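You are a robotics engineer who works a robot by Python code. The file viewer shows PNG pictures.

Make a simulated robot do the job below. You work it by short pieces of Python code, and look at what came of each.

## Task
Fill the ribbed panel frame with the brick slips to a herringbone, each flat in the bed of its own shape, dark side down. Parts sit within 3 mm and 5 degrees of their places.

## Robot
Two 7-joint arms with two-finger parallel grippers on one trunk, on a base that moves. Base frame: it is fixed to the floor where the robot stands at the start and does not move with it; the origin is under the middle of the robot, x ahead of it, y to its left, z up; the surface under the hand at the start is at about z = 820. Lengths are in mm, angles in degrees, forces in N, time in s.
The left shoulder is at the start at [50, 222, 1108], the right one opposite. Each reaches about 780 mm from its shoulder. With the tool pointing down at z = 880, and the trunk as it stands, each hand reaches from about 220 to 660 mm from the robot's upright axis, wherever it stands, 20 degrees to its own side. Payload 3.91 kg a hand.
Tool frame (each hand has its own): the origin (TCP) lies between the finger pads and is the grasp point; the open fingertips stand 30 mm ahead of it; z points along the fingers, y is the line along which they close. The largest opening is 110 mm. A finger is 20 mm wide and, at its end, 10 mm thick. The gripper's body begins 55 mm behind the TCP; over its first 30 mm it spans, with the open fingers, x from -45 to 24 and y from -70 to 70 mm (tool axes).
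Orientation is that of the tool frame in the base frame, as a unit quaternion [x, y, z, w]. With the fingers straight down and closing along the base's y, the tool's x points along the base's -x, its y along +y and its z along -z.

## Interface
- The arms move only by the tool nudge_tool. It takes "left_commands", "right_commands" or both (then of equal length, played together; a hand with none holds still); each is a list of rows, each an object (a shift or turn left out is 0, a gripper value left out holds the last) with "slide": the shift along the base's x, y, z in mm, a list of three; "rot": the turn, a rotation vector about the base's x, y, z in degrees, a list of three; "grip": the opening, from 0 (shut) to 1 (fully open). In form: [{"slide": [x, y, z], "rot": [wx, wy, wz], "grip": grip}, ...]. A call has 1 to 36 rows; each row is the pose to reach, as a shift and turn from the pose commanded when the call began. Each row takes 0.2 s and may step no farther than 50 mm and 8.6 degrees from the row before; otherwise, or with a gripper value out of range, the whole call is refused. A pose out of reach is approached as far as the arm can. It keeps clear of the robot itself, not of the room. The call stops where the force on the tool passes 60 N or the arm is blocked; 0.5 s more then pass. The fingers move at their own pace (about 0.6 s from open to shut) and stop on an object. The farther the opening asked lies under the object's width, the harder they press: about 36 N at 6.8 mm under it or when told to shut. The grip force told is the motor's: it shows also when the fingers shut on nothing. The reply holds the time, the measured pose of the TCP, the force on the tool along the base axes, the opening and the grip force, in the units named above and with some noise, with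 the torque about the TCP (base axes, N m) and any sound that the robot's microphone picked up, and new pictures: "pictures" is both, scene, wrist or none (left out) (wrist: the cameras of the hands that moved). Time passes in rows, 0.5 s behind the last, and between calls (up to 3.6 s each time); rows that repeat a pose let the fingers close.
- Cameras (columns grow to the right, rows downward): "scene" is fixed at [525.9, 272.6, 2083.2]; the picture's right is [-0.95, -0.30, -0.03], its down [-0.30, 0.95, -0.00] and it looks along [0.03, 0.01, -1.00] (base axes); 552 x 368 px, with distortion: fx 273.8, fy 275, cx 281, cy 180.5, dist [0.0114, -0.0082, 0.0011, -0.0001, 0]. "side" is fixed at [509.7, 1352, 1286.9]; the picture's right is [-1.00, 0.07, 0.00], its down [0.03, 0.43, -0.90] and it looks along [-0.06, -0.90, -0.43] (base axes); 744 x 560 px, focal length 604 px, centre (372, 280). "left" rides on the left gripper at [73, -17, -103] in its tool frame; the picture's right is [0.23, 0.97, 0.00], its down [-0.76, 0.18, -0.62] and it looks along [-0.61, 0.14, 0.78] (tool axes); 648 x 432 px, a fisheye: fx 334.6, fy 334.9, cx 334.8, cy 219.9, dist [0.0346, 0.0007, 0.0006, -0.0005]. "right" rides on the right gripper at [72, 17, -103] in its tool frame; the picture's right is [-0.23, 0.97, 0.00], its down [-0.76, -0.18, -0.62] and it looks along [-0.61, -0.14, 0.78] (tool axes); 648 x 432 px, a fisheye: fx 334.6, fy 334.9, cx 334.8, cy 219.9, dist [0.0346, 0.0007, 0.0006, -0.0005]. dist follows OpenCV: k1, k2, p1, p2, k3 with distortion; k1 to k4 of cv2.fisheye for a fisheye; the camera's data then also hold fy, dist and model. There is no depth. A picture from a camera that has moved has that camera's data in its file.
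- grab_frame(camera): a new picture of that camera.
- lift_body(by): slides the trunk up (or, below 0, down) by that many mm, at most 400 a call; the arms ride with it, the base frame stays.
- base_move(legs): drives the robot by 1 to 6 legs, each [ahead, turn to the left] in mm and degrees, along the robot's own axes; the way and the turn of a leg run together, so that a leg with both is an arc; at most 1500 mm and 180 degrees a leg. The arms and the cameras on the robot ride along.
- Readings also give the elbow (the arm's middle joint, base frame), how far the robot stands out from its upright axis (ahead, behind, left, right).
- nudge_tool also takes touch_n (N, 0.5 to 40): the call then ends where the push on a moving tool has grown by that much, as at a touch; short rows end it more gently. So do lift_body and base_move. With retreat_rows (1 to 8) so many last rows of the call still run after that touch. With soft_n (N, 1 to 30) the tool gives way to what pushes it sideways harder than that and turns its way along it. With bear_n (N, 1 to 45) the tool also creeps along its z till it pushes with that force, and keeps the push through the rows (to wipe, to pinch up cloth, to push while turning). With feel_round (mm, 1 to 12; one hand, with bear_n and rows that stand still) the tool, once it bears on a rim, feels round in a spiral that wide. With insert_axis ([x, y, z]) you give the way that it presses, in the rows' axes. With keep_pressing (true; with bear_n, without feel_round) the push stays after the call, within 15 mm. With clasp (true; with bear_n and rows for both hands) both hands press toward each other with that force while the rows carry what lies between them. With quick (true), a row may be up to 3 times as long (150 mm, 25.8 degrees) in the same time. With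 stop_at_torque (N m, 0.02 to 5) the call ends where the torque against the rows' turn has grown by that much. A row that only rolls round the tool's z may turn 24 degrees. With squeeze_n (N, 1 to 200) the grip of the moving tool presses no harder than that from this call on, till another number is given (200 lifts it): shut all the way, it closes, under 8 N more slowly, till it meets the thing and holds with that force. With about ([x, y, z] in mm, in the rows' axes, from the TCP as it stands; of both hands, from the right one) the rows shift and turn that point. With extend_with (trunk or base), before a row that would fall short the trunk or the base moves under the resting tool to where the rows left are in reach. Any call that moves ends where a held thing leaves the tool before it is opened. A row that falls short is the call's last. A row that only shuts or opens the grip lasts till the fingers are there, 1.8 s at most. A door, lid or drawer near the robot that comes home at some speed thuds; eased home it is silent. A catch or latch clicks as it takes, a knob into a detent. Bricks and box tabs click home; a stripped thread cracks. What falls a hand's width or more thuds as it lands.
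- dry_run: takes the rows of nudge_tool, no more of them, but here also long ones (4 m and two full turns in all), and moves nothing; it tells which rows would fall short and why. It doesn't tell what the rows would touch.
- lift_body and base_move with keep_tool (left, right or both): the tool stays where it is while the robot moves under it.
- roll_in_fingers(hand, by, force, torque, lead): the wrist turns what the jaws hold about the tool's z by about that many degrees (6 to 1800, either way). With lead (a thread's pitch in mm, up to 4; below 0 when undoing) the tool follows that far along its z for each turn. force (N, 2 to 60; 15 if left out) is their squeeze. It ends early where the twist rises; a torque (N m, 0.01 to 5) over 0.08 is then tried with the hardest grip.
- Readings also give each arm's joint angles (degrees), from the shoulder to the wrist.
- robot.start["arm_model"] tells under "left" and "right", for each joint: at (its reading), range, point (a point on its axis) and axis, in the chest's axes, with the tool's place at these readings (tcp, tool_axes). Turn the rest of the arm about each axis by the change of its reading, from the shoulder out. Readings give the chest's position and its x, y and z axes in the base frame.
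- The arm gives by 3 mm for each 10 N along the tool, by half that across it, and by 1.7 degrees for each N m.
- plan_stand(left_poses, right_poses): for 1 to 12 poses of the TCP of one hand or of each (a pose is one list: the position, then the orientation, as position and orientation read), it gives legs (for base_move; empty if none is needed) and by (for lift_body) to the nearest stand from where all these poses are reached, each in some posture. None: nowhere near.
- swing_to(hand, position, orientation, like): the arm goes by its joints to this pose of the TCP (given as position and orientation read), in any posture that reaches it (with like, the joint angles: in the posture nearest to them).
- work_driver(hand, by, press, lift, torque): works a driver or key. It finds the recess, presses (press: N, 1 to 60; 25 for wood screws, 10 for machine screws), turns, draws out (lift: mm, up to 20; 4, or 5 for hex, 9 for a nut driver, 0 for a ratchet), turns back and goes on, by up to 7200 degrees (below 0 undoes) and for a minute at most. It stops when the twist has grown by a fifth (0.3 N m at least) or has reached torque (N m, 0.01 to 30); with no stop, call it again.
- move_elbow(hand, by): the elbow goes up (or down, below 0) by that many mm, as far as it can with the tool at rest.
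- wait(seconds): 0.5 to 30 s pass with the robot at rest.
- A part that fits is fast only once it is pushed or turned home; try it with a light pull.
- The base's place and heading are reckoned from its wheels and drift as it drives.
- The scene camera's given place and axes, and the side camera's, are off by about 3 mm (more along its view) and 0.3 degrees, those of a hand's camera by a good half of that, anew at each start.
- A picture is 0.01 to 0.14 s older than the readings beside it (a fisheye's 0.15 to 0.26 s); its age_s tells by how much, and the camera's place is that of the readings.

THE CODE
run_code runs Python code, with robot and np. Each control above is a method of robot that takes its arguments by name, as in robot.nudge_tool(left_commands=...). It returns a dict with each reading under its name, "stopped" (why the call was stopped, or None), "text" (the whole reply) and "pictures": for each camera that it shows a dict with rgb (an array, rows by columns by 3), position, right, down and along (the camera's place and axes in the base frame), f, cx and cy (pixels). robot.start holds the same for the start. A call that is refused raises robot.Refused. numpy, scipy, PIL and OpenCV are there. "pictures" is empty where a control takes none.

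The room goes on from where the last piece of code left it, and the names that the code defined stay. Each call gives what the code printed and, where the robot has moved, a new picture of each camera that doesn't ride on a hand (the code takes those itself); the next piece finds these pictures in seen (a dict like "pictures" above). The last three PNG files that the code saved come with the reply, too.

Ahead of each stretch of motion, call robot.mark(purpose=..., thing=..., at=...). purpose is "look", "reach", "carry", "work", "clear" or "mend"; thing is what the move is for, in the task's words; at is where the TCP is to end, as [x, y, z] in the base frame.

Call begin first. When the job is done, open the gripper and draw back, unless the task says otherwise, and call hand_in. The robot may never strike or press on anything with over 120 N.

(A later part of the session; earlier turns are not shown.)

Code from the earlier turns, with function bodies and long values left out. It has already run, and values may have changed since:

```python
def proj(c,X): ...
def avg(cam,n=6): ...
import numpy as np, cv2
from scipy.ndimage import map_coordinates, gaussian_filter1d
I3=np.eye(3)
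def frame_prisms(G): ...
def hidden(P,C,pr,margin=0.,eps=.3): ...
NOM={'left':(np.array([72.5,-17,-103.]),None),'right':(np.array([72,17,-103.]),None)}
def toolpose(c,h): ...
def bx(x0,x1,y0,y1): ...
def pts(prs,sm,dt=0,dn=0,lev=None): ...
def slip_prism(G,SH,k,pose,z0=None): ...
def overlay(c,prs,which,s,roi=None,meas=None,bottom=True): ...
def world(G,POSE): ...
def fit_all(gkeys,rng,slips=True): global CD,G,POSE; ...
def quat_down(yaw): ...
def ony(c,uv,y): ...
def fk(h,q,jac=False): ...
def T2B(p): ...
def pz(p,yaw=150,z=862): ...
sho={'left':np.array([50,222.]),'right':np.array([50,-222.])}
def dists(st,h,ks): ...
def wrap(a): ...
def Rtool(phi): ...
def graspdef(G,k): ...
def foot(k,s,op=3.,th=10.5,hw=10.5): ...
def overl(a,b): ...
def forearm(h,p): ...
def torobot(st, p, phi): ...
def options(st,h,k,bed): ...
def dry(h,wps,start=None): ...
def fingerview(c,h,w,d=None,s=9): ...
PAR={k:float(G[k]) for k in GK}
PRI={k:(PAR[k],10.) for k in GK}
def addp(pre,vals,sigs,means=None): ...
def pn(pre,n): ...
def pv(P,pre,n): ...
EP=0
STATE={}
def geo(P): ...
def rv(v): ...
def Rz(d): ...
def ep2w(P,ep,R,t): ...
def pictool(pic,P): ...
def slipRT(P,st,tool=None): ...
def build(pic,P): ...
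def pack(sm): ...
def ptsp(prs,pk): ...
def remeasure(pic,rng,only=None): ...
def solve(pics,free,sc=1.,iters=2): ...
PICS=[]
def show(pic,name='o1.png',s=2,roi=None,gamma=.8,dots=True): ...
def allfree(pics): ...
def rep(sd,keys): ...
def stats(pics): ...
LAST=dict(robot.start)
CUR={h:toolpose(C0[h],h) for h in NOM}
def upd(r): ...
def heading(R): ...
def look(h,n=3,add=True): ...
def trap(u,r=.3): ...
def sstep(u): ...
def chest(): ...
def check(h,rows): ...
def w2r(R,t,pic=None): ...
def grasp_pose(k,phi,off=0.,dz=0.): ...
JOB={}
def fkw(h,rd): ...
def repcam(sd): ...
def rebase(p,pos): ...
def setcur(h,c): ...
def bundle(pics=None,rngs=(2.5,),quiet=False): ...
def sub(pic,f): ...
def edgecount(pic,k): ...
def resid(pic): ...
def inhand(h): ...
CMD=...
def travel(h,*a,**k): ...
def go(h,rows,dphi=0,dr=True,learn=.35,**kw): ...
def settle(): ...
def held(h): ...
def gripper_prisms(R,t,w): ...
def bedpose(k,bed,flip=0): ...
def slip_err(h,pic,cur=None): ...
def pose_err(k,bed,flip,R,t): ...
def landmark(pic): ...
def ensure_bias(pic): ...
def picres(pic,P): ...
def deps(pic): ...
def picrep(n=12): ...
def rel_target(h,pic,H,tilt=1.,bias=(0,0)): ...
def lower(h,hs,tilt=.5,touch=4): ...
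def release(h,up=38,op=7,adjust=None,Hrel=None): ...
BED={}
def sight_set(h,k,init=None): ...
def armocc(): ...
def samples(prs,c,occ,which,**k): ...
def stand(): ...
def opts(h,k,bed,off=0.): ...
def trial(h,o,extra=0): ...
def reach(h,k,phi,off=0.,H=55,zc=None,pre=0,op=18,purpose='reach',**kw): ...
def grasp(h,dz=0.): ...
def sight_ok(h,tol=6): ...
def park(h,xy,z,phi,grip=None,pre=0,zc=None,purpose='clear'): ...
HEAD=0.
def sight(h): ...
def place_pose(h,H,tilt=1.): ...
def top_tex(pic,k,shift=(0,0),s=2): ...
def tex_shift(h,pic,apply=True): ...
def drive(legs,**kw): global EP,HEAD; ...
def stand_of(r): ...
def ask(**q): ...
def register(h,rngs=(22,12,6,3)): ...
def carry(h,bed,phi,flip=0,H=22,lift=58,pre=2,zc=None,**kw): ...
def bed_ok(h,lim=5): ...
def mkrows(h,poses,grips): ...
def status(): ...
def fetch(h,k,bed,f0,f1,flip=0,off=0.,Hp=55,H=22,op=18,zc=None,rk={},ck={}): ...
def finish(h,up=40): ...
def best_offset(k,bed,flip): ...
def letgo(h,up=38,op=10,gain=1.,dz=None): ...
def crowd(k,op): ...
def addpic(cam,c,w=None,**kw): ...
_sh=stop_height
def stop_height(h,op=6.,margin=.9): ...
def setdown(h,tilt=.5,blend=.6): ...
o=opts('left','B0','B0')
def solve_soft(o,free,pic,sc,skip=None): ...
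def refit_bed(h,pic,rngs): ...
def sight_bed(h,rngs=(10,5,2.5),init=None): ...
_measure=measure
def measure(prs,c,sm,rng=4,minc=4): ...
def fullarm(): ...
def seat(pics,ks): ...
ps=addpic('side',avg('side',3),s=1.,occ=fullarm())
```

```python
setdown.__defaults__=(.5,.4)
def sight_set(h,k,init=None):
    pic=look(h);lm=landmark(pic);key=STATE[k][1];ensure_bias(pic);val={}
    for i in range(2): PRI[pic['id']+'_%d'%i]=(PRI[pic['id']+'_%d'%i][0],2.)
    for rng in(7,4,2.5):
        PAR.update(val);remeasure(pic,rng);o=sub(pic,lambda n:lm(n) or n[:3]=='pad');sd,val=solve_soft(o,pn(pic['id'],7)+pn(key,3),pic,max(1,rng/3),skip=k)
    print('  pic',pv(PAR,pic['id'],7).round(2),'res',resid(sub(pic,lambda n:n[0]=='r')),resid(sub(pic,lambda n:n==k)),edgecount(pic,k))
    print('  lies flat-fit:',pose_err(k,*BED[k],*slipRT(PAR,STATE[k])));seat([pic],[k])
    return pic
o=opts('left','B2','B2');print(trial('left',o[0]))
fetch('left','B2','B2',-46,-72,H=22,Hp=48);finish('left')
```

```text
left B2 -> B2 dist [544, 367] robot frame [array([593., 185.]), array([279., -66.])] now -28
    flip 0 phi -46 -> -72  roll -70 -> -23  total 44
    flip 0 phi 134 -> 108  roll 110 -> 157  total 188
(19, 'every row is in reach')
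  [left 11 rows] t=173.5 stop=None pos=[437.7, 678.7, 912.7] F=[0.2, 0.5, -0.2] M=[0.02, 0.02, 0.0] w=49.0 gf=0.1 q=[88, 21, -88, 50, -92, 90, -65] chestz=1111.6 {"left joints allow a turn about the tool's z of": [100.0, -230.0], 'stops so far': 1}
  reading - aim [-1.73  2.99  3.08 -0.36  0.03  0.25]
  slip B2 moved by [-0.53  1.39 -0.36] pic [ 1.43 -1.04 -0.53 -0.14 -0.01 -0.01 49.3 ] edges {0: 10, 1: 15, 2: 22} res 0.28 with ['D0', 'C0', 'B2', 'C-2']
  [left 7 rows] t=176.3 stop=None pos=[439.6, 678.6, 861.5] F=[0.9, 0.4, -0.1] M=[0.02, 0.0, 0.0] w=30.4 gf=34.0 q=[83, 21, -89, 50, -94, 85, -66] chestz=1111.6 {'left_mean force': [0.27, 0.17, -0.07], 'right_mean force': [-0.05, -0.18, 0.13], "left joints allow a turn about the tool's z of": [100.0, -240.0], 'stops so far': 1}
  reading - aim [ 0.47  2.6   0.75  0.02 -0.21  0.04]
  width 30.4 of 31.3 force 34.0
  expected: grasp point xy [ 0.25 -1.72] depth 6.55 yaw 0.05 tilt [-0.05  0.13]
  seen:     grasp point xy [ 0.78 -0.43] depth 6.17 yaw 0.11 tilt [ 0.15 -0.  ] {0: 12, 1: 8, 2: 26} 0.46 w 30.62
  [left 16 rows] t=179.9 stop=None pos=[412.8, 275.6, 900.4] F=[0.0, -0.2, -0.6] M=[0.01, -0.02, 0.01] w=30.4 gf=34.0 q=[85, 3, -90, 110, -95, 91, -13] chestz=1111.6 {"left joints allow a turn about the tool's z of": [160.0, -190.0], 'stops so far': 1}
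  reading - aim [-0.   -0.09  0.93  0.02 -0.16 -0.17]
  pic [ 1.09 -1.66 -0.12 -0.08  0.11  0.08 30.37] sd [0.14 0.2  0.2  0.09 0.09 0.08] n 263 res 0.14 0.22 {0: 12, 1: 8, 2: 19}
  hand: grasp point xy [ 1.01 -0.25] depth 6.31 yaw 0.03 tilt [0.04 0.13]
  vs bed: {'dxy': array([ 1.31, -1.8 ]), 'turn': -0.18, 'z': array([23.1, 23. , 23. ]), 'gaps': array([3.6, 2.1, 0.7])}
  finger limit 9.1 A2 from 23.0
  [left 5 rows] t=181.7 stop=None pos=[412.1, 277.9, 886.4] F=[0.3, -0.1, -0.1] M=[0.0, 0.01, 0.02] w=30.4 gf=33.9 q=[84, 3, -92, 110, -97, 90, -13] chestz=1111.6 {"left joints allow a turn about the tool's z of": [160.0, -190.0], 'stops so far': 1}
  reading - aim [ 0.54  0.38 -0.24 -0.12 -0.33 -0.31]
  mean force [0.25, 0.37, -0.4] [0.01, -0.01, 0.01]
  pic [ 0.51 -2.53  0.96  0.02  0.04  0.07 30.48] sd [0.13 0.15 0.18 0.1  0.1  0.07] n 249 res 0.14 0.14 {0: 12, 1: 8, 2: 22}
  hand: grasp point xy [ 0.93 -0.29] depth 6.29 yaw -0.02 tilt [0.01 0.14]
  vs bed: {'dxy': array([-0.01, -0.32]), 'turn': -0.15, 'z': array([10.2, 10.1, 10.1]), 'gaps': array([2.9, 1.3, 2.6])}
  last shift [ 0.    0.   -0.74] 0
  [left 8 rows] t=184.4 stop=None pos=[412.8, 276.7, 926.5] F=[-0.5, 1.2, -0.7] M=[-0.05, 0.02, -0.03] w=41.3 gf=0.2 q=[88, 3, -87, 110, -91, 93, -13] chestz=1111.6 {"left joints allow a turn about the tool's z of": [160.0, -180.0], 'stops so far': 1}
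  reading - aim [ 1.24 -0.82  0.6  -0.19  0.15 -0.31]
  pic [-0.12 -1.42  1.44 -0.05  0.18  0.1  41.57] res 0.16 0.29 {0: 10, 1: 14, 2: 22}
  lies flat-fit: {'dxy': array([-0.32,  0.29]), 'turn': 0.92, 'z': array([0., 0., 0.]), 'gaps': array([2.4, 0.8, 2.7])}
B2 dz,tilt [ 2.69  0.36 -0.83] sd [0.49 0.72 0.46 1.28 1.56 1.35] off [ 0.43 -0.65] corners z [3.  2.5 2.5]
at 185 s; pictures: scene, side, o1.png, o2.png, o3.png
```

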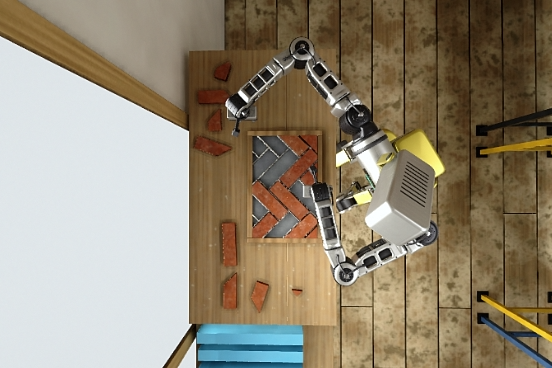

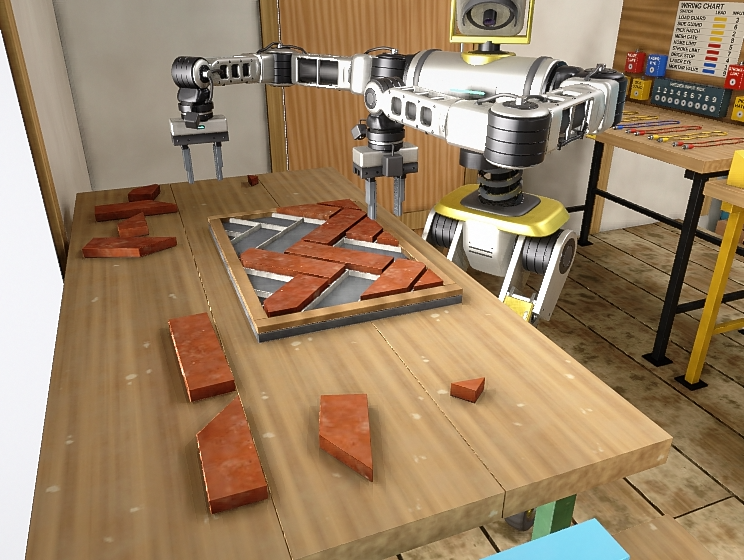

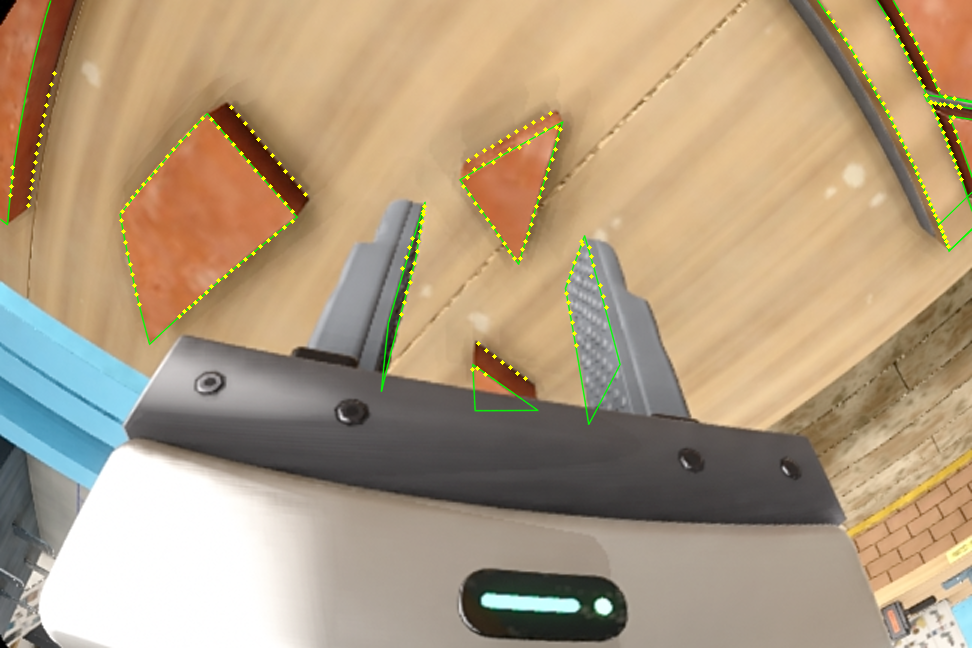

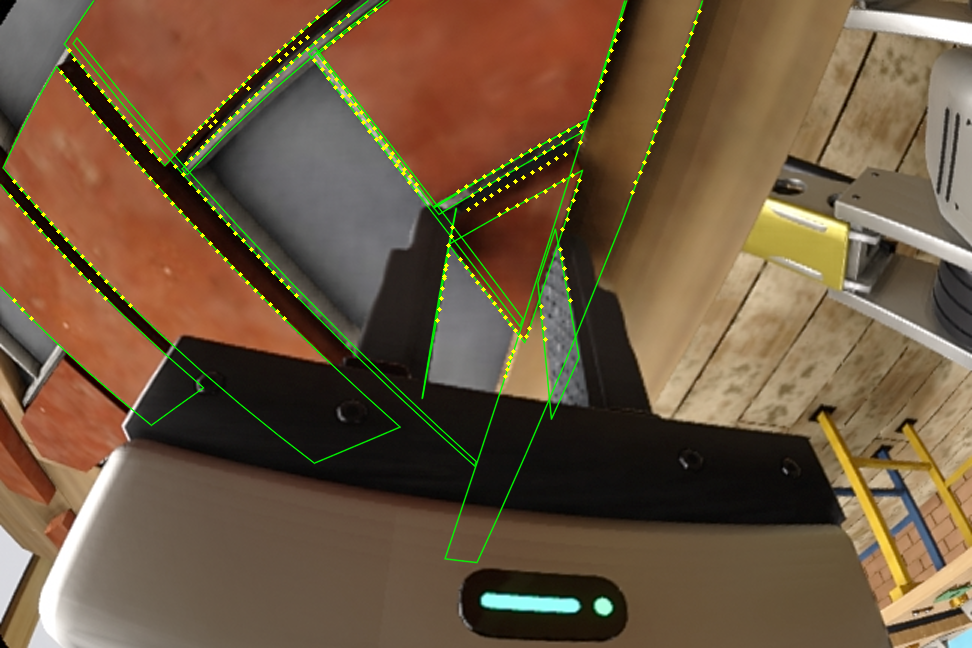

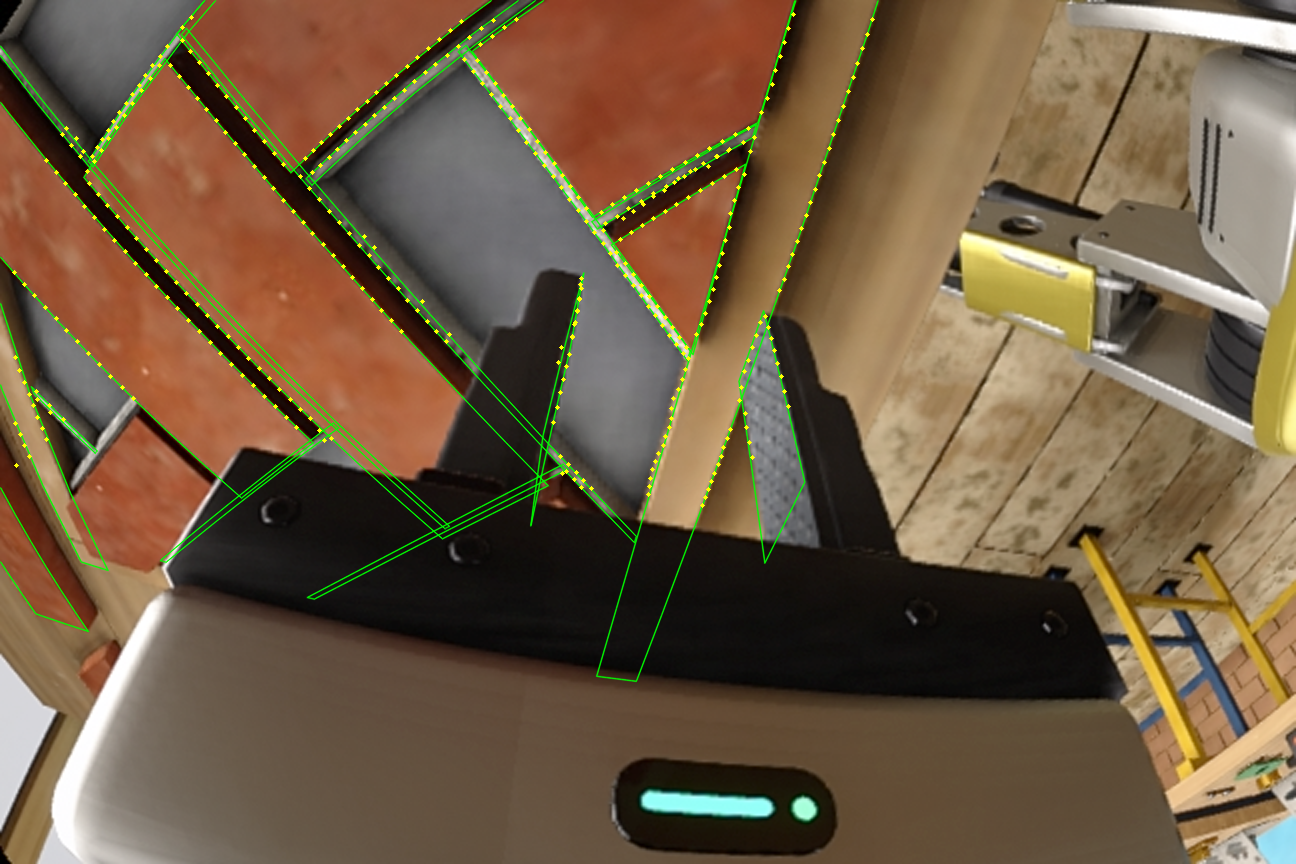

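```python
import inspect
ps=addpic('side',avg('side',3),s=1.,occ=fullarm()); bundle(); seat([p for p in PICS if not p.get('skip')],['B2']); show(ps,'o2.png',5.5,(195,190,475,350),dots=False)
status()
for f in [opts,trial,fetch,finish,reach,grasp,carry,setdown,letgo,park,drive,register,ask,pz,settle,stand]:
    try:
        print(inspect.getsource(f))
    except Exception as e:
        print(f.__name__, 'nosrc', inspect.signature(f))
```

```text
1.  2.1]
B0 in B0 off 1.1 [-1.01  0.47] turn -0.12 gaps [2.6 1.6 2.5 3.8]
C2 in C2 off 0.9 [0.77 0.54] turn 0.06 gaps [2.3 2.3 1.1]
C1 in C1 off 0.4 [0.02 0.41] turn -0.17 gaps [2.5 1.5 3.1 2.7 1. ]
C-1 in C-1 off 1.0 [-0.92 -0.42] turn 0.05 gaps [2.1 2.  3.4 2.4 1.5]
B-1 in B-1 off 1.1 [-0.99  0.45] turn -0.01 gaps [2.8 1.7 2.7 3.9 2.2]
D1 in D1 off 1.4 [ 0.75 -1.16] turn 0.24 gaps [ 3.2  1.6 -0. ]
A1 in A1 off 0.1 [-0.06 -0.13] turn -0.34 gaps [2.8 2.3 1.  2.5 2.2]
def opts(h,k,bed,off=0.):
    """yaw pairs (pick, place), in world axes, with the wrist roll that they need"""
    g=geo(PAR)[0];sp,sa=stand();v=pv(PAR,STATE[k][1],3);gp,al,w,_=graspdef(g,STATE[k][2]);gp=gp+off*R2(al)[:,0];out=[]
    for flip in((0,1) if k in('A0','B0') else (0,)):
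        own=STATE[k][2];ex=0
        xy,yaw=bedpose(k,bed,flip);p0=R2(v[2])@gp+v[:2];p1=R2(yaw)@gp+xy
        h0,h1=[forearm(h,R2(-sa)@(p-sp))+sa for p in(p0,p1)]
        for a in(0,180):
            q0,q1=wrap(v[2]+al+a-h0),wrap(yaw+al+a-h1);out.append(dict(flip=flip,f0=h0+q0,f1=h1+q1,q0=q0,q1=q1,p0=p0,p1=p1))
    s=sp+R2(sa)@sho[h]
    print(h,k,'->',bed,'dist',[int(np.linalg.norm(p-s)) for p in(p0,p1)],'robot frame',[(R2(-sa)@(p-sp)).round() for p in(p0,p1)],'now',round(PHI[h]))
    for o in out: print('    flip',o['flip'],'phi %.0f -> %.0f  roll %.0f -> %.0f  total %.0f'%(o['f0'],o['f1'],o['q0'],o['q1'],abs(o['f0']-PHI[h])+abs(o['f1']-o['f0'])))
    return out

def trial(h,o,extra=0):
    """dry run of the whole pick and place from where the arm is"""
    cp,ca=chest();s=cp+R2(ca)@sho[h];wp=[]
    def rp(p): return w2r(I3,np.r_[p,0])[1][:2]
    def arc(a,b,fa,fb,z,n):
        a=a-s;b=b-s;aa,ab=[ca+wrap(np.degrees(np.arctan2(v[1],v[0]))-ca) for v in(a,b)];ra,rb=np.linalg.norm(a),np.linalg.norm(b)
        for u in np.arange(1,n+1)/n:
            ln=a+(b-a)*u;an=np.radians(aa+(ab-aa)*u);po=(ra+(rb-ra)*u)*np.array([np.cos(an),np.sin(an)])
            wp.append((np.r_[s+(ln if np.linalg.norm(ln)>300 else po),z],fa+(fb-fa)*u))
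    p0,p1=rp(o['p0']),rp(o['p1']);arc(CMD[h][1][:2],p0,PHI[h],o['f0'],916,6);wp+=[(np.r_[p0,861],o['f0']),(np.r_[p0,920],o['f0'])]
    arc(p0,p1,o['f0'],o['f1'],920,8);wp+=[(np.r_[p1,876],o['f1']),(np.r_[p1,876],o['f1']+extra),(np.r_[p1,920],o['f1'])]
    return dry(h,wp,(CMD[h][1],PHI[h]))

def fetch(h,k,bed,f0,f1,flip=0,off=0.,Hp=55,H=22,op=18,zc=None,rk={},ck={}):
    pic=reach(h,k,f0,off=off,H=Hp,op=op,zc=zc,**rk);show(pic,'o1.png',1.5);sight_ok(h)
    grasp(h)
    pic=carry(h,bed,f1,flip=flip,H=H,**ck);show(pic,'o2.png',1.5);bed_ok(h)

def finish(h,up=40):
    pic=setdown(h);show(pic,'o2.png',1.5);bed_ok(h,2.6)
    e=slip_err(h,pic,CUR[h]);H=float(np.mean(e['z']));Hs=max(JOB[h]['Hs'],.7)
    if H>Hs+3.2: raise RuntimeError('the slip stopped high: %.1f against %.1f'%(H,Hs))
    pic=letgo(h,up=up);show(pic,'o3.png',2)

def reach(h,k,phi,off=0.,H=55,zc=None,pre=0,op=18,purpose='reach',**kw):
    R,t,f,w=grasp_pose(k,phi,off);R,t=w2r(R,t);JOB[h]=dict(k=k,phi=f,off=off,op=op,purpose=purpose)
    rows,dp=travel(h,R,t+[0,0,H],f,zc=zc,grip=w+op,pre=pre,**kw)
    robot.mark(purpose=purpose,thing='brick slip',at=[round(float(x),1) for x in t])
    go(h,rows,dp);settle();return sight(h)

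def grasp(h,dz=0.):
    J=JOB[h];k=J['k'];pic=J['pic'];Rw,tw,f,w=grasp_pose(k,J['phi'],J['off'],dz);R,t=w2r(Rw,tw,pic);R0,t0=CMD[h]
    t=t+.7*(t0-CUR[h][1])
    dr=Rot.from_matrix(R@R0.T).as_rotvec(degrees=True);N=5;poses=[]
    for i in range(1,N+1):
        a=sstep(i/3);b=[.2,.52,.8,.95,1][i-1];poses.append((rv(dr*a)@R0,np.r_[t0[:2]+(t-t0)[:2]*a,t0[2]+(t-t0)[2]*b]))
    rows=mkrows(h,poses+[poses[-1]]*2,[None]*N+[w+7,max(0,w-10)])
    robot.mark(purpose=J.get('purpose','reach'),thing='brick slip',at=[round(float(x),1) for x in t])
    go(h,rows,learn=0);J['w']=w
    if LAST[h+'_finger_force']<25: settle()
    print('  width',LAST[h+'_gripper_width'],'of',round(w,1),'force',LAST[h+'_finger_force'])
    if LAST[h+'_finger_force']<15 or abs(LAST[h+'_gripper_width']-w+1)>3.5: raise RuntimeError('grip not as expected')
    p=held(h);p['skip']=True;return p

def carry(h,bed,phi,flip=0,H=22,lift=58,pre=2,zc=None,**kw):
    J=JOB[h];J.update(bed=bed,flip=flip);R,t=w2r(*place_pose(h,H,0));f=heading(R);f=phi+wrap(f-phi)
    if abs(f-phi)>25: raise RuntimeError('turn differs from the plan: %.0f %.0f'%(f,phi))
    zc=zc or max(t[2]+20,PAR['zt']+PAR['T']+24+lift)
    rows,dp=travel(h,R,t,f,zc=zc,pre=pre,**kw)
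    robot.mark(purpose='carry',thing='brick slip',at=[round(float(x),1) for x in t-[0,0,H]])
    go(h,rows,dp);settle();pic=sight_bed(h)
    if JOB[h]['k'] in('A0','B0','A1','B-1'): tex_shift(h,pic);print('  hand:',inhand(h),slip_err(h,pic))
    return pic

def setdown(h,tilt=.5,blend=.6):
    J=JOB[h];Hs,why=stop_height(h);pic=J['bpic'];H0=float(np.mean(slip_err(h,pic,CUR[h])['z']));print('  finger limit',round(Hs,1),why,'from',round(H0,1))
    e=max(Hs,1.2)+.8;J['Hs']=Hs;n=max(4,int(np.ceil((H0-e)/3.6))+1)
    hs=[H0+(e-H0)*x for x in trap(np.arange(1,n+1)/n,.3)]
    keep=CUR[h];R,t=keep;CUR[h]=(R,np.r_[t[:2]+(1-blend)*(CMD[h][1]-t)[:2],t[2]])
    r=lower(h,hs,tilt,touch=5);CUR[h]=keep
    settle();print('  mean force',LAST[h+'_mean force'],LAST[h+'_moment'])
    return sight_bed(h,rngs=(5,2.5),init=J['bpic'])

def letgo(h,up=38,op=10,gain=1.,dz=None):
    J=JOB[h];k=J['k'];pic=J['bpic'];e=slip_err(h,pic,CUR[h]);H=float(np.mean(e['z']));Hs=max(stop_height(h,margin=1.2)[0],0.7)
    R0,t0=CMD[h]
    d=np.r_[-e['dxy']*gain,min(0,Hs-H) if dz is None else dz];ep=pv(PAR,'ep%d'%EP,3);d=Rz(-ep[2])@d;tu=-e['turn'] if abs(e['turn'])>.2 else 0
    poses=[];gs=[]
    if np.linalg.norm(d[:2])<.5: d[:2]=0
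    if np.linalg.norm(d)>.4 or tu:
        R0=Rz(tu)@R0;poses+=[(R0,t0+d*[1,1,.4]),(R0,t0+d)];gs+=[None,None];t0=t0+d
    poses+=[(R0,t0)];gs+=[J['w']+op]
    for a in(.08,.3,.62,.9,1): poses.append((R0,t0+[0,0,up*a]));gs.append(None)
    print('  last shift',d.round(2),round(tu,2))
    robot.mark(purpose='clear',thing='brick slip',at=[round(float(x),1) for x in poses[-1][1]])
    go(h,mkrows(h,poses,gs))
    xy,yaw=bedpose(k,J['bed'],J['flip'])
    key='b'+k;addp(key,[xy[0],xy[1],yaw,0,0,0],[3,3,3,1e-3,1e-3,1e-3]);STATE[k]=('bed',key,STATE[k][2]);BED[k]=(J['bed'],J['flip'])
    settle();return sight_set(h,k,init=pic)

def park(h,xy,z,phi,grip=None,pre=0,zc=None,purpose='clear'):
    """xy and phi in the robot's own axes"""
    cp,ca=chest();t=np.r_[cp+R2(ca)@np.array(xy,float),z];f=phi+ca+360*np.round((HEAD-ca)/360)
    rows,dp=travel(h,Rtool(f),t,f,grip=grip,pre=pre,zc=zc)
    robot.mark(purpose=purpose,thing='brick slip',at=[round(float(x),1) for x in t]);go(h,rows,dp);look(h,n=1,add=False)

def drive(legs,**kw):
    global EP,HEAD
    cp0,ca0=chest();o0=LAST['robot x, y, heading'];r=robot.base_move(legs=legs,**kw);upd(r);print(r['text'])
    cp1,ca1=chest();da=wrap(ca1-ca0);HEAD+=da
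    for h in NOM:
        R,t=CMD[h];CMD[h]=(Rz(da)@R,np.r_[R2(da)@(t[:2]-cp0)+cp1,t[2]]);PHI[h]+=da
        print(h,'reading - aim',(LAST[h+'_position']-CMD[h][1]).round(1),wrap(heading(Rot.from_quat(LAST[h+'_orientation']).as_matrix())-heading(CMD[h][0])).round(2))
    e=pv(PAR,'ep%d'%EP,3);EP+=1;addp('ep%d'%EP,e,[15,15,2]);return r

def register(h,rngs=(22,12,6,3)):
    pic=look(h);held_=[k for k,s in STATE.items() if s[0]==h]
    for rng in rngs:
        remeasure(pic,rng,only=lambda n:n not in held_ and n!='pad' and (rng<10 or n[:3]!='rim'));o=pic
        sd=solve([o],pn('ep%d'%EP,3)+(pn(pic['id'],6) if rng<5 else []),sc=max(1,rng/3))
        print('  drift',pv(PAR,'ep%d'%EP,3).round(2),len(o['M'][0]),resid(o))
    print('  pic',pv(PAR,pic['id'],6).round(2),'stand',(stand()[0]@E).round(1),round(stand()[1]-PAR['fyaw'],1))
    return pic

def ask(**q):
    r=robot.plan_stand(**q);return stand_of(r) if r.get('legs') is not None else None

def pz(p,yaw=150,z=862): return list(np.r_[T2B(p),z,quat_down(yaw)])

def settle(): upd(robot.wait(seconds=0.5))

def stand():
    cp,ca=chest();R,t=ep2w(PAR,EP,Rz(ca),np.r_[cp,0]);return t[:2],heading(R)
at 185 s; pictures: o2.png
```

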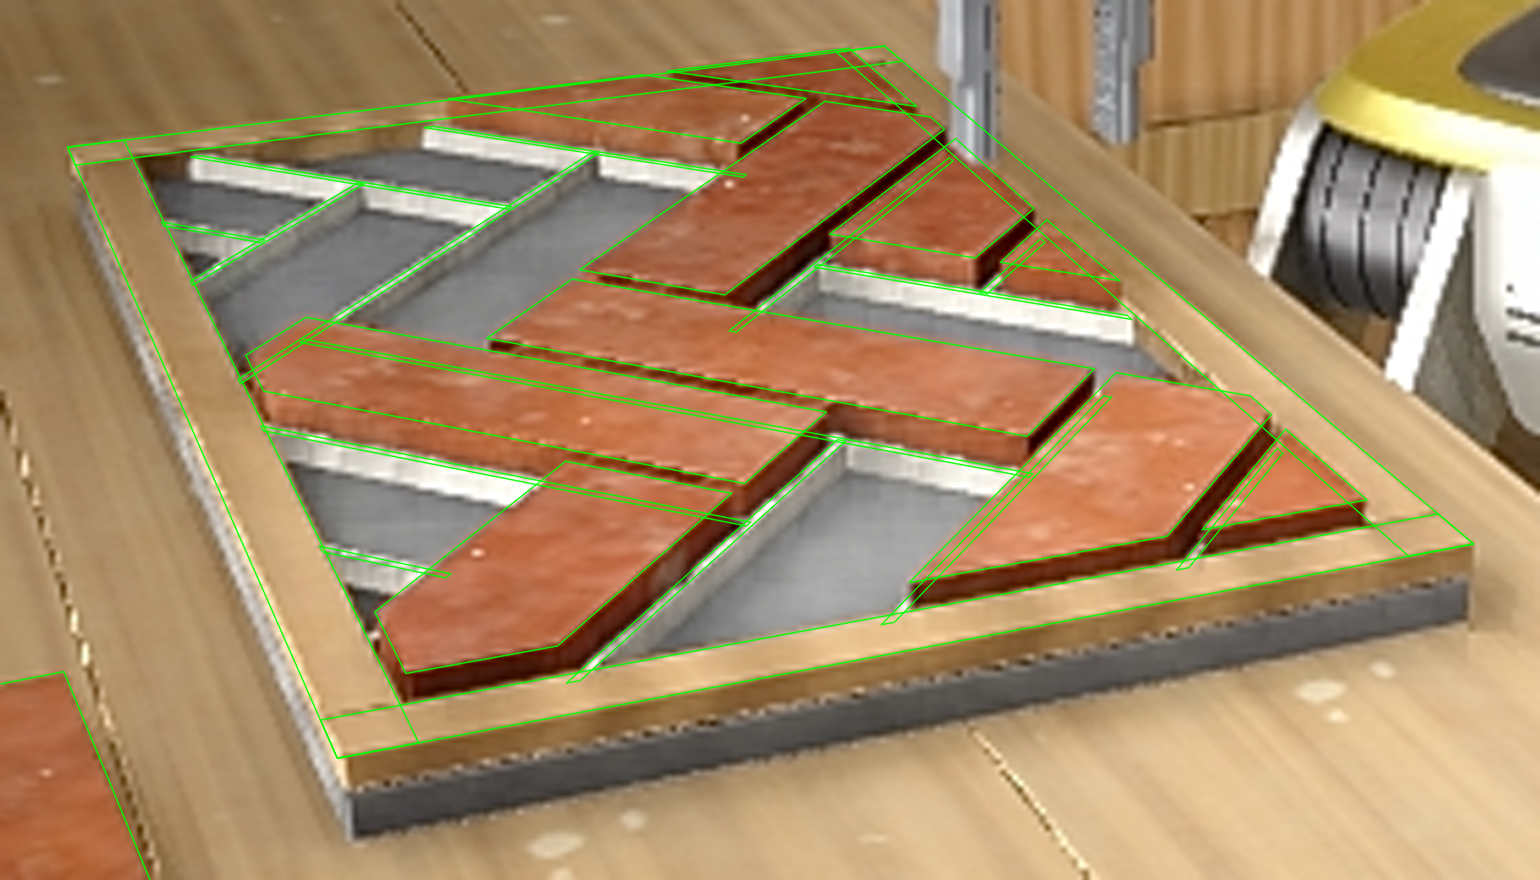

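```python
seat([p for p in PICS if not p.get('skip')],['B2'])
print(sho, NOM, HEAD)
```

```text
B2 dz,tilt [ 0.4   0.65 -0.59] sd [0.44 0.46 0.46 0.66 1.36 1.31] off [-0.06  0.44] corners z [ 0.7  0.5 -0. ]
{'left': array([ 50., 222.]), 'right': array([  50., -222.])} {'left': (array([  72.5,  -17. , -103. ]), array([[ 0.22720509,  0.97384693,  0.00000639],
       [-0.76253614,  0.17790894, -0.62200245],
       [-0.60573631,  0.14131725,  0.7830153 ]])), 'right': (array([  72.,   17., -103.]), array([[-0.22720509,  0.97384693, -0.00000639],
       [-0.76253614, -0.17790894, -0.62200245],
       [-0.60573631, -0.14131725,  0.7830153 ]]))} 47.56944857538764
at 185 s; pictures: none, as the robot has not moved
```

```python
for k,v in LAST.items():
    if k not in('pictures','text'): print(k,v)
from PIL import Image
p=robot.grab_frame(camera='scene')['pictures']['scene'];Image.fromarray(p['rgb']).resize((1656,1104),Image.LANCZOS).save('o1.png')
p=robot.grab_frame(camera='side')['pictures']['side'];Image.fromarray(p['rgb']).resize((1488,1120),Image.LANCZOS).save('o2.png')
for h in ('left','right'):
    print(h,robot.start['arm_model'][h])
```

```text
stopped None
time 184.9
left_position [412.8, 276.5, 926.7]
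left_orientation [0.805, -0.594, -0.001, 0.003]
left_contact_force [-0.1, -0.3, 0.7]
left_moment [0.01, 0.02, 0.0]
left_gripper_width 41.3
left_finger_force 0.1
left_joint angles [87.7, 2.8, -87.1, 110.1, -90.9, 93.3, -13.1]
left_elbow [249.6, 514.8, 1099.3]
right_position [780.5, 77.6, 945.0]
right_orientation [0.591, 0.807, -0.001, -0.002]
right_contact_force [0.3, -0.4, 0.7]
right_moment [0.01, 0.01, -0.01]
right_gripper_width 48.4
right_finger_force 0.2
right_joint angles [99.5, 84.8, -96.0, 98.0, -88.4, 93.4, -46.7]
right_elbow [623.3, -166.5, 1116.2]
trunk travel left (down, up) [-352.0, 130.0]
robot x, y, heading [176.2, 115.3, 47.7]
stands out [458.0, 293.0, 293.0, 570.0]
chest position [175.7, 113.2, 1111.6]
chest axes [[0.6747, 0.7381, 0.0], [-0.7381, 0.6747, 0.0], [0.0, 0.0, 1.0]]
arm_model {'left': {'at': [98.73, 53.9, -71.71, 94.74, -82.1, 114.68, -136.51], 'range': [[-66.0, 170.0], [-23.0, 147.0], [-147.0, 147.0], [2.0, 144.0], [-164.0, 164.0], [-115.0, 115.0], [-172.0, 172.0]], 'point': [[50.0, 157.8, 0.0], [50.0, 222.2, 0.0], [102.0, 294.4, 8.0], [237.5, 451.5, 35.2], [311.1, 409.1, 76.2], [440.4, 286.9, 158.0], [440.4, 286.8, 103.0]], 'axis': [[0.0, -1.0, 0.0], [-0.1518, 0.0, 0.9884], [-0.5824, -0.808, -0.0895], [0.3948, -0.1849, -0.9], [-0.66, 0.6244, -0.4178], [0.6874, 0.7263, -0.0005], [0.0001, 0.0005, 1.0]], 'slides': [False, False, False, False, False, False, False], 'tcp': [440.4, 286.8, -32.0], 'tool_axes': [[-1.0, -0.0012, 0.0001], [-0.0012, 1.0, -0.0005], [-0.0001, -0.0005, -1.0]]}, 'right': {'at': [102.45, 19.68, -68.25, 92.56, -75.85, 114.82, -101.71], 'range': [[-66.0, 170.0], [-23.0, 147.0], [-147.0, 147.0], [2.0, 144.0], [-164.0, 164.0], [-115.0, 115.0], [-172.0, 172.0]], 'point': [[50.0, -157.8, 0.0], [50.0, -222.2, 0.0], [132.1, -252.3, 18.1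], [328.1, -305.0, 69.0], [363.7, -229.0, 112.1], [399.8, -55.0, 194.3], [399.8, -55.0, 139.3]], 'axis': [[0.0, -1.0, 0.0], [0.2156, 0.0, -0.9765], [0.9194, -0.3368, 0.203], [-0.3221, -0.3489, 0.8801], [0.1843, 0.8887, 0.4198], [-0.9792, 0.203, -0.0001], [0.0001, 0.0001, -1.0]], 'slides': [False, False, False, False, False, False, False], 'tcp': [399.8, -55.0, 4.3], 'tool_axes': [[-1.0, 0.0001, -0.0001], [0.0001, 1.0, 0.0001], [0.0001, 0.0001, -1.0]]}}
left joints allow a turn about the tool's z of [160.0, -180.0]
left_mean force [-0.19, -0.07, -0.12]
right_mean force [0.33, -0.11, -0.15]
stopped in row 8 (left hand) the force on the tool changed by as much as was asked; the commanded pose now lies on the row's line, as far along as the tool got
stopped in row 5 (left hand) the force on the tool changed by as much as was asked; the commanded pose now lies on the row's line, as far along as the tool got
stopped in row 10 (left hand) the force on the tool changed by as much as was asked; the commanded pose now lies on the row's line, as far along as the tool got
right joints allow a turn about the tool's z of [210.0, -120.0]
stops so far 1
stopped in leg 2 the robot was blocked (the scanner: something stands in the base's way); the commanded pose is now the measured one
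stopped in row 6 (right hand) the force on the tool changed by as much as was asked; the commanded pose now lies on the row's line, as far along as the tool got
stopped in row 7 (right hand) the force on the tool changed by as much as was asked; the commanded pose now lies on the row's line, as far along as the tool got
left {'at': [98.73, 53.9, -71.71, 94.74, -82.1, 114.68, -136.51], 'range': [[-66.0, 170.0], [-23.0, 147.0], [-147.0, 147.0], [2.0, 144.0], [-164.0, 164.0], [-115.0, 115.0], [-172.0, 172.0]], 'point': [[50.0, 157.8, 0.0], [50.0, 222.2, 0.0], [102.0, 294.4, 8.0], [237.5, 451.5, 35.2], [311.1, 409.1, 76.2], [440.4, 286.9, 158.0], [440.4, 286.8, 103.0]], 'axis': [[0.0, -1.0, 0.0], [-0.1518, 0.0, 0.9884], [-0.5824, -0.808, -0.0895], [0.3948, -0.1849, -0.9], [-0.66, 0.6244, -0.4178], [0.6874, 0.7263, -0.0005], [0.0001, 0.0005, 1.0]], 'slides': [False, False, False, False, False, False, False], 'tcp': [440.4, 286.8, -32.0], 'tool_axes': [[-1.0, -0.0012, 0.0001], [-0.0012, 1.0, -0.0005], [-0.0001, -0.0005, -1.0]]}
right {'at': [102.45, 19.68, -68.25, 92.56, -75.85, 114.82, -101.71], 'range': [[-66.0, 170.0], [-23.0, 147.0], [-147.0, 147.0], [2.0, 144.0], [-164.0, 164.0], [-115.0, 115.0], [-172.0, 172.0]], 'point': [[50.0, -157.8, 0.0], [50.0, -222.2, 0.0], [132.1, -252.3, 18.1], [328.1, -305.0, 69.0], [363.7, -229.0, 112.1], [399.8, -55.0, 194.3], [399.8, -55.0, 139.3]], 'axis': [[0.0, -1.0, 0.0], [0.2156, 0.0, -0.9765], [0.9194, -0.3368, 0.203], [-0.3221, -0.3489, 0.8801], [0.1843, 0.8887, 0.4198], [-0.9792, 0.203, -0.0001], [0.0001, 0.0001, -1.0]], 'slides': [False, False, False, False, False, False, False], 'tcp': [399.8, -55.0, 4.3], 'tool_axes': [[-1.0, 0.0001, -0.0001], [0.0001, 1.0, 0.0001], [0.0001, 0.0001, -1.0]]}
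at 185 s; pictures: o1.png, o2.png
```

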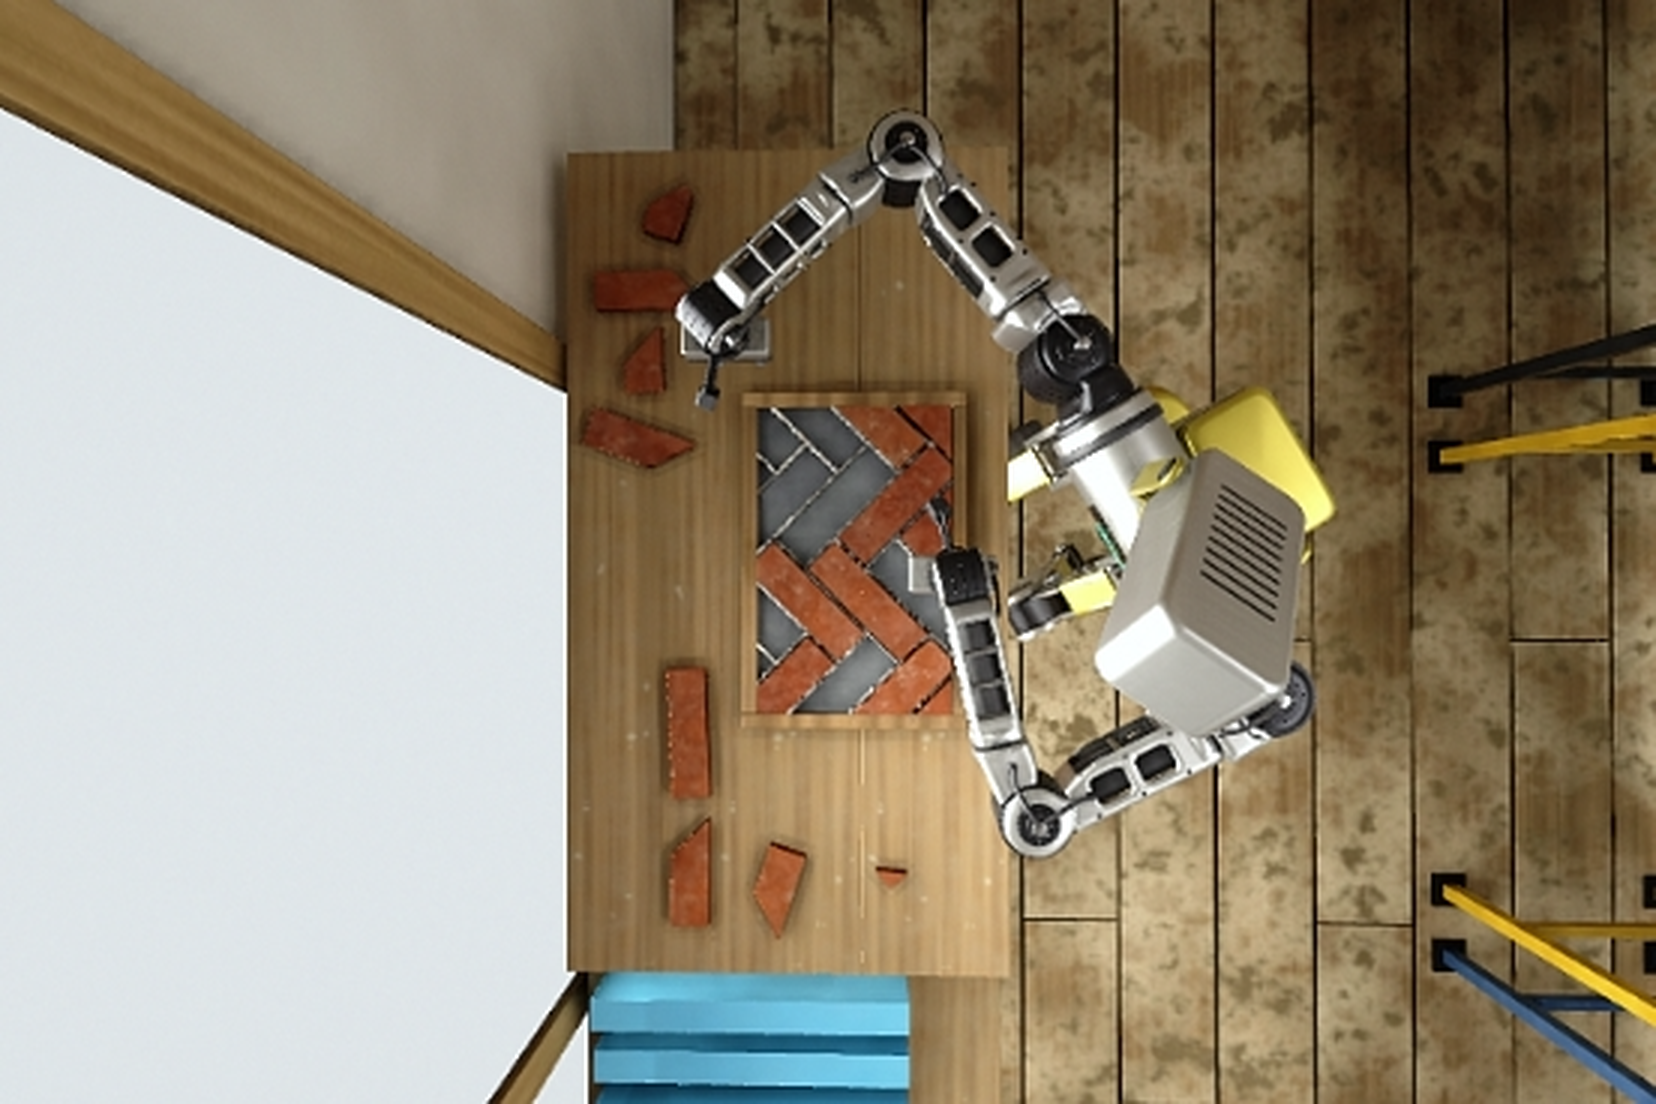

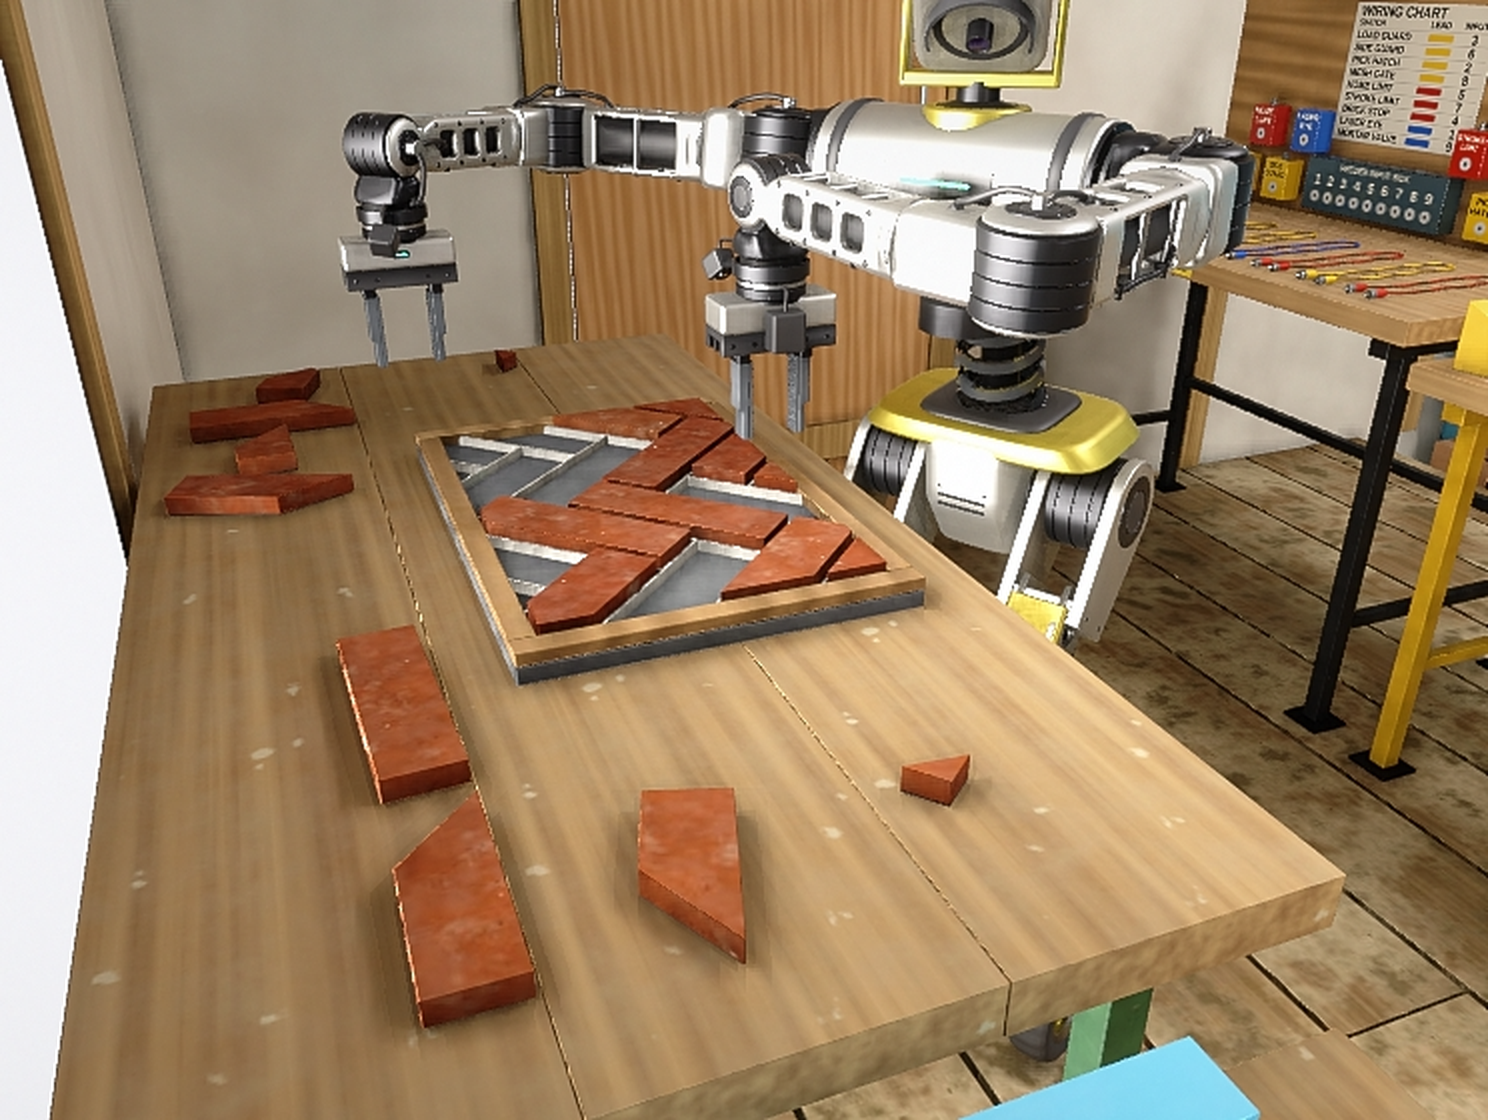

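```python
import time,collections
t0=time.time();res=[]
rng=np.random.default_rng(1)
for i in range(70):
    h=rng.choice(['left','right']);e1=rng.uniform(900,1020);e2=rng.uniform(-420,100) if h=='right' else rng.uniform(100,620);z=rng.choice([862,921,1000])
    try: a=ask(**{h+'_poses':[pz((e1,e2),rng.uniform(0,360),z)]})
    except Exception as e: a=str(e)
    res.append((h,round(e1),round(e2),int(z),a))
    if time.time()-t0>100: break
print(time.time()-t0,len(res))
for r in sorted([r for r in res if isinstance(r[4],tuple)],key=lambda r:(r[4][2],r[4][1])): print(r)
print([r for r in res if not isinstance(r[4],tuple)])
```

```text
40.98430156707764 70
(np.str_('left'), 951, 530, 862, ([248.0, 429.0], -60, -200.0))
(np.str_('left'), 963, 339, 862, ([230.0, 159.0], -60, -200.0))
(np.str_('left'), 998, 455, 862, ([248.0, 429.0], -60, -200.0))
(np.str_('left'), 929, 500, 921, ([248.0, 429.0], -60, -200.0))
(np.str_('left'), 938, 459, 921, ([248.0, 429.0], -60, -200.0))
(np.str_('left'), 951, 446, 921, ([248.0, 429.0], -60, -200.0))
(np.str_('left'), 944, 157, 921, ([240.0, -8.0], -60, -200.0))
(np.str_('left'), 938, 263, 862, ([230.0, 159.0], -60, -200.0))
(np.str_('left'), 959, 605, 862, ([248.0, 429.0], -60, -200.0))
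(np.str_('left'), 936, 619, 862, ([248.0, 429.0], -60, -200.0))
(np.str_('left'), 957, 166, 921, ([240.0, -8.0], -60, -200.0))
(np.str_('left'), 947, 512, 921, ([248.0, 429.0], -60, -200.0))
(np.str_('left'), 921, 200, 862, ([230.0, 159.0], -60, -200.0))
(np.str_('left'), 943, 149, 862, ([240.0, -8.0], -60, -200.0))
(np.str_('left'), 932, 250, 862, ([230.0, 159.0], -60, -200.0))
(np.str_('left'), 910, 213, 862, ([230.0, 159.0], -60, -200.0))
(np.str_('right'), 901, -284, 921, ([240.0, -8.0], 45, -200.0))
(np.str_('right'), 903, -28, 921, ([240.0, -8.0], 60, -200.0))
(np.str_('right'), 901, -84, 862, ([240.0, -8.0], 60, -200.0))
(np.str_('right'), 976, -222, 862, ([240.0, -8.0], 60, -200.0))
(np.str_('right'), 992, -57, 862, ([240.0, -8.0], 60, -200.0))
(np.str_('right'), 947, -299, 862, ([240.0, -8.0], 60, -200.0))
(np.str_('right'), 937, -214, 921, ([240.0, -8.0], 60, -200.0))
(np.str_('right'), 946, -222, 921, ([240.0, -8.0], 60, -200.0))
(np.str_('right'), 922, -69, 862, ([240.0, -8.0], 60, -200.0))
(np.str_('right'), 952, 31, 921, ([268.0, 94.0], 90, -200.0))
(np.str_('right'), 918, 82, 921, ([268.0, 94.0], 90, -200.0))
(np.str_('right'), 948, -314, 862, ([588.0, -760.0], 90, 0.0))
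(np.str_('right'), 996, -321, 862, ([588.0, -760.0], 90, 0.0))
(np.str_('right'), 1016, -342, 1000, ([588.0, -760.0], 90, 0.0))
(np.str_('right'), 929, -286, 1000, ([588.0, -760.0], 90, 0.0))
(np.str_('right'), 959, -309, 862, ([588.0, -760.0], 90, 0.0))
(np.str_('right'), 994, -267, 921, ([588.0, -760.0], 90, 0.0))
(np.str_('right'), 1002, -355, 862, ([588.0, -760.0], 90, 0.0))
(np.str_('right'), 953, -311, 1000, ([588.0, -760.0], 90, 0.0))
(np.str_('right'), 1014, -340, 862, ([588.0, -760.0], 90, 0.0))
(np.str_('right'), 986, -276, 862, ([588.0, -760.0], 90, 0.0))
(np.str_('right'), 941, -351, 1000, ([588.0, -760.0], 90, 0.0))
(np.str_('right'), 975, -359, 1000, ([588.0, -760.0], 90, 0.0))
(np.str_('right'), 995, -262, 862, ([588.0, -760.0], 120, 0.0))
(np.str_('left'), 934, 212, 1000, ([165.0, 121.0], -60, 100.0))
(np.str_('left'), 930, 139, 1000, ([165.0, 121.0], -60, 100.0))
(np.str_('right'), 908, 9, 1000, ([165.0, 121.0], 60, 100.0))
(np.str_('right'), 907, -372, 1000, ([588.0, -760.0], 60, 100.0))
(np.str_('right'), 987, -139, 1000, ([691.0, -788.0], 120, 100.0))
[(np.str_('left'), 1014, 175, 921, None), (np.str_('left'), 934, 352, 1000, None), (np.str_('right'), 1016, -152, 862, None), (np.str_('left'), 993, 419, 921, None), (np.str_('left'), 1002, 408, 921, None), (np.str_('left'), 961, 366, 1000, None), (np.str_('left'), 1003, 556, 1000, None), (np.str_('left'), 951, 407, 1000, None), (np.str_('left'), 1010, 530, 1000, None), (np.str_('left'), 941, 383, 1000, None), (np.str_('left'), 1001, 478, 921, None), (np.str_('left'), 993, 511, 1000, None), (np.str_('right'), 1010, -61, 921, None), (np.str_('right'), 1017, -95, 921, None), (np.str_('right'), 1019, -26, 862, None), (np.str_('left'), 973, 519, 1000, None), (np.str_('left'), 991, 114, 921, None), (np.str_('left'),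 988, 413, 1000, None), (np.str_('left'), 993, 375, 921, None), (np.str_('left'), 1015, 596, 921, None), (np.str_('left'), 1001, 588, 1000, None), (np.str_('right'), 978, -105, 1000, None), (np.str_('left'), 982, 181, 921, None), (np.str_('left'), 1006, 265, 921, None), (np.str_('left'), 1005, 318, 921, None)]
at 185 s; pictures: scene, side
```

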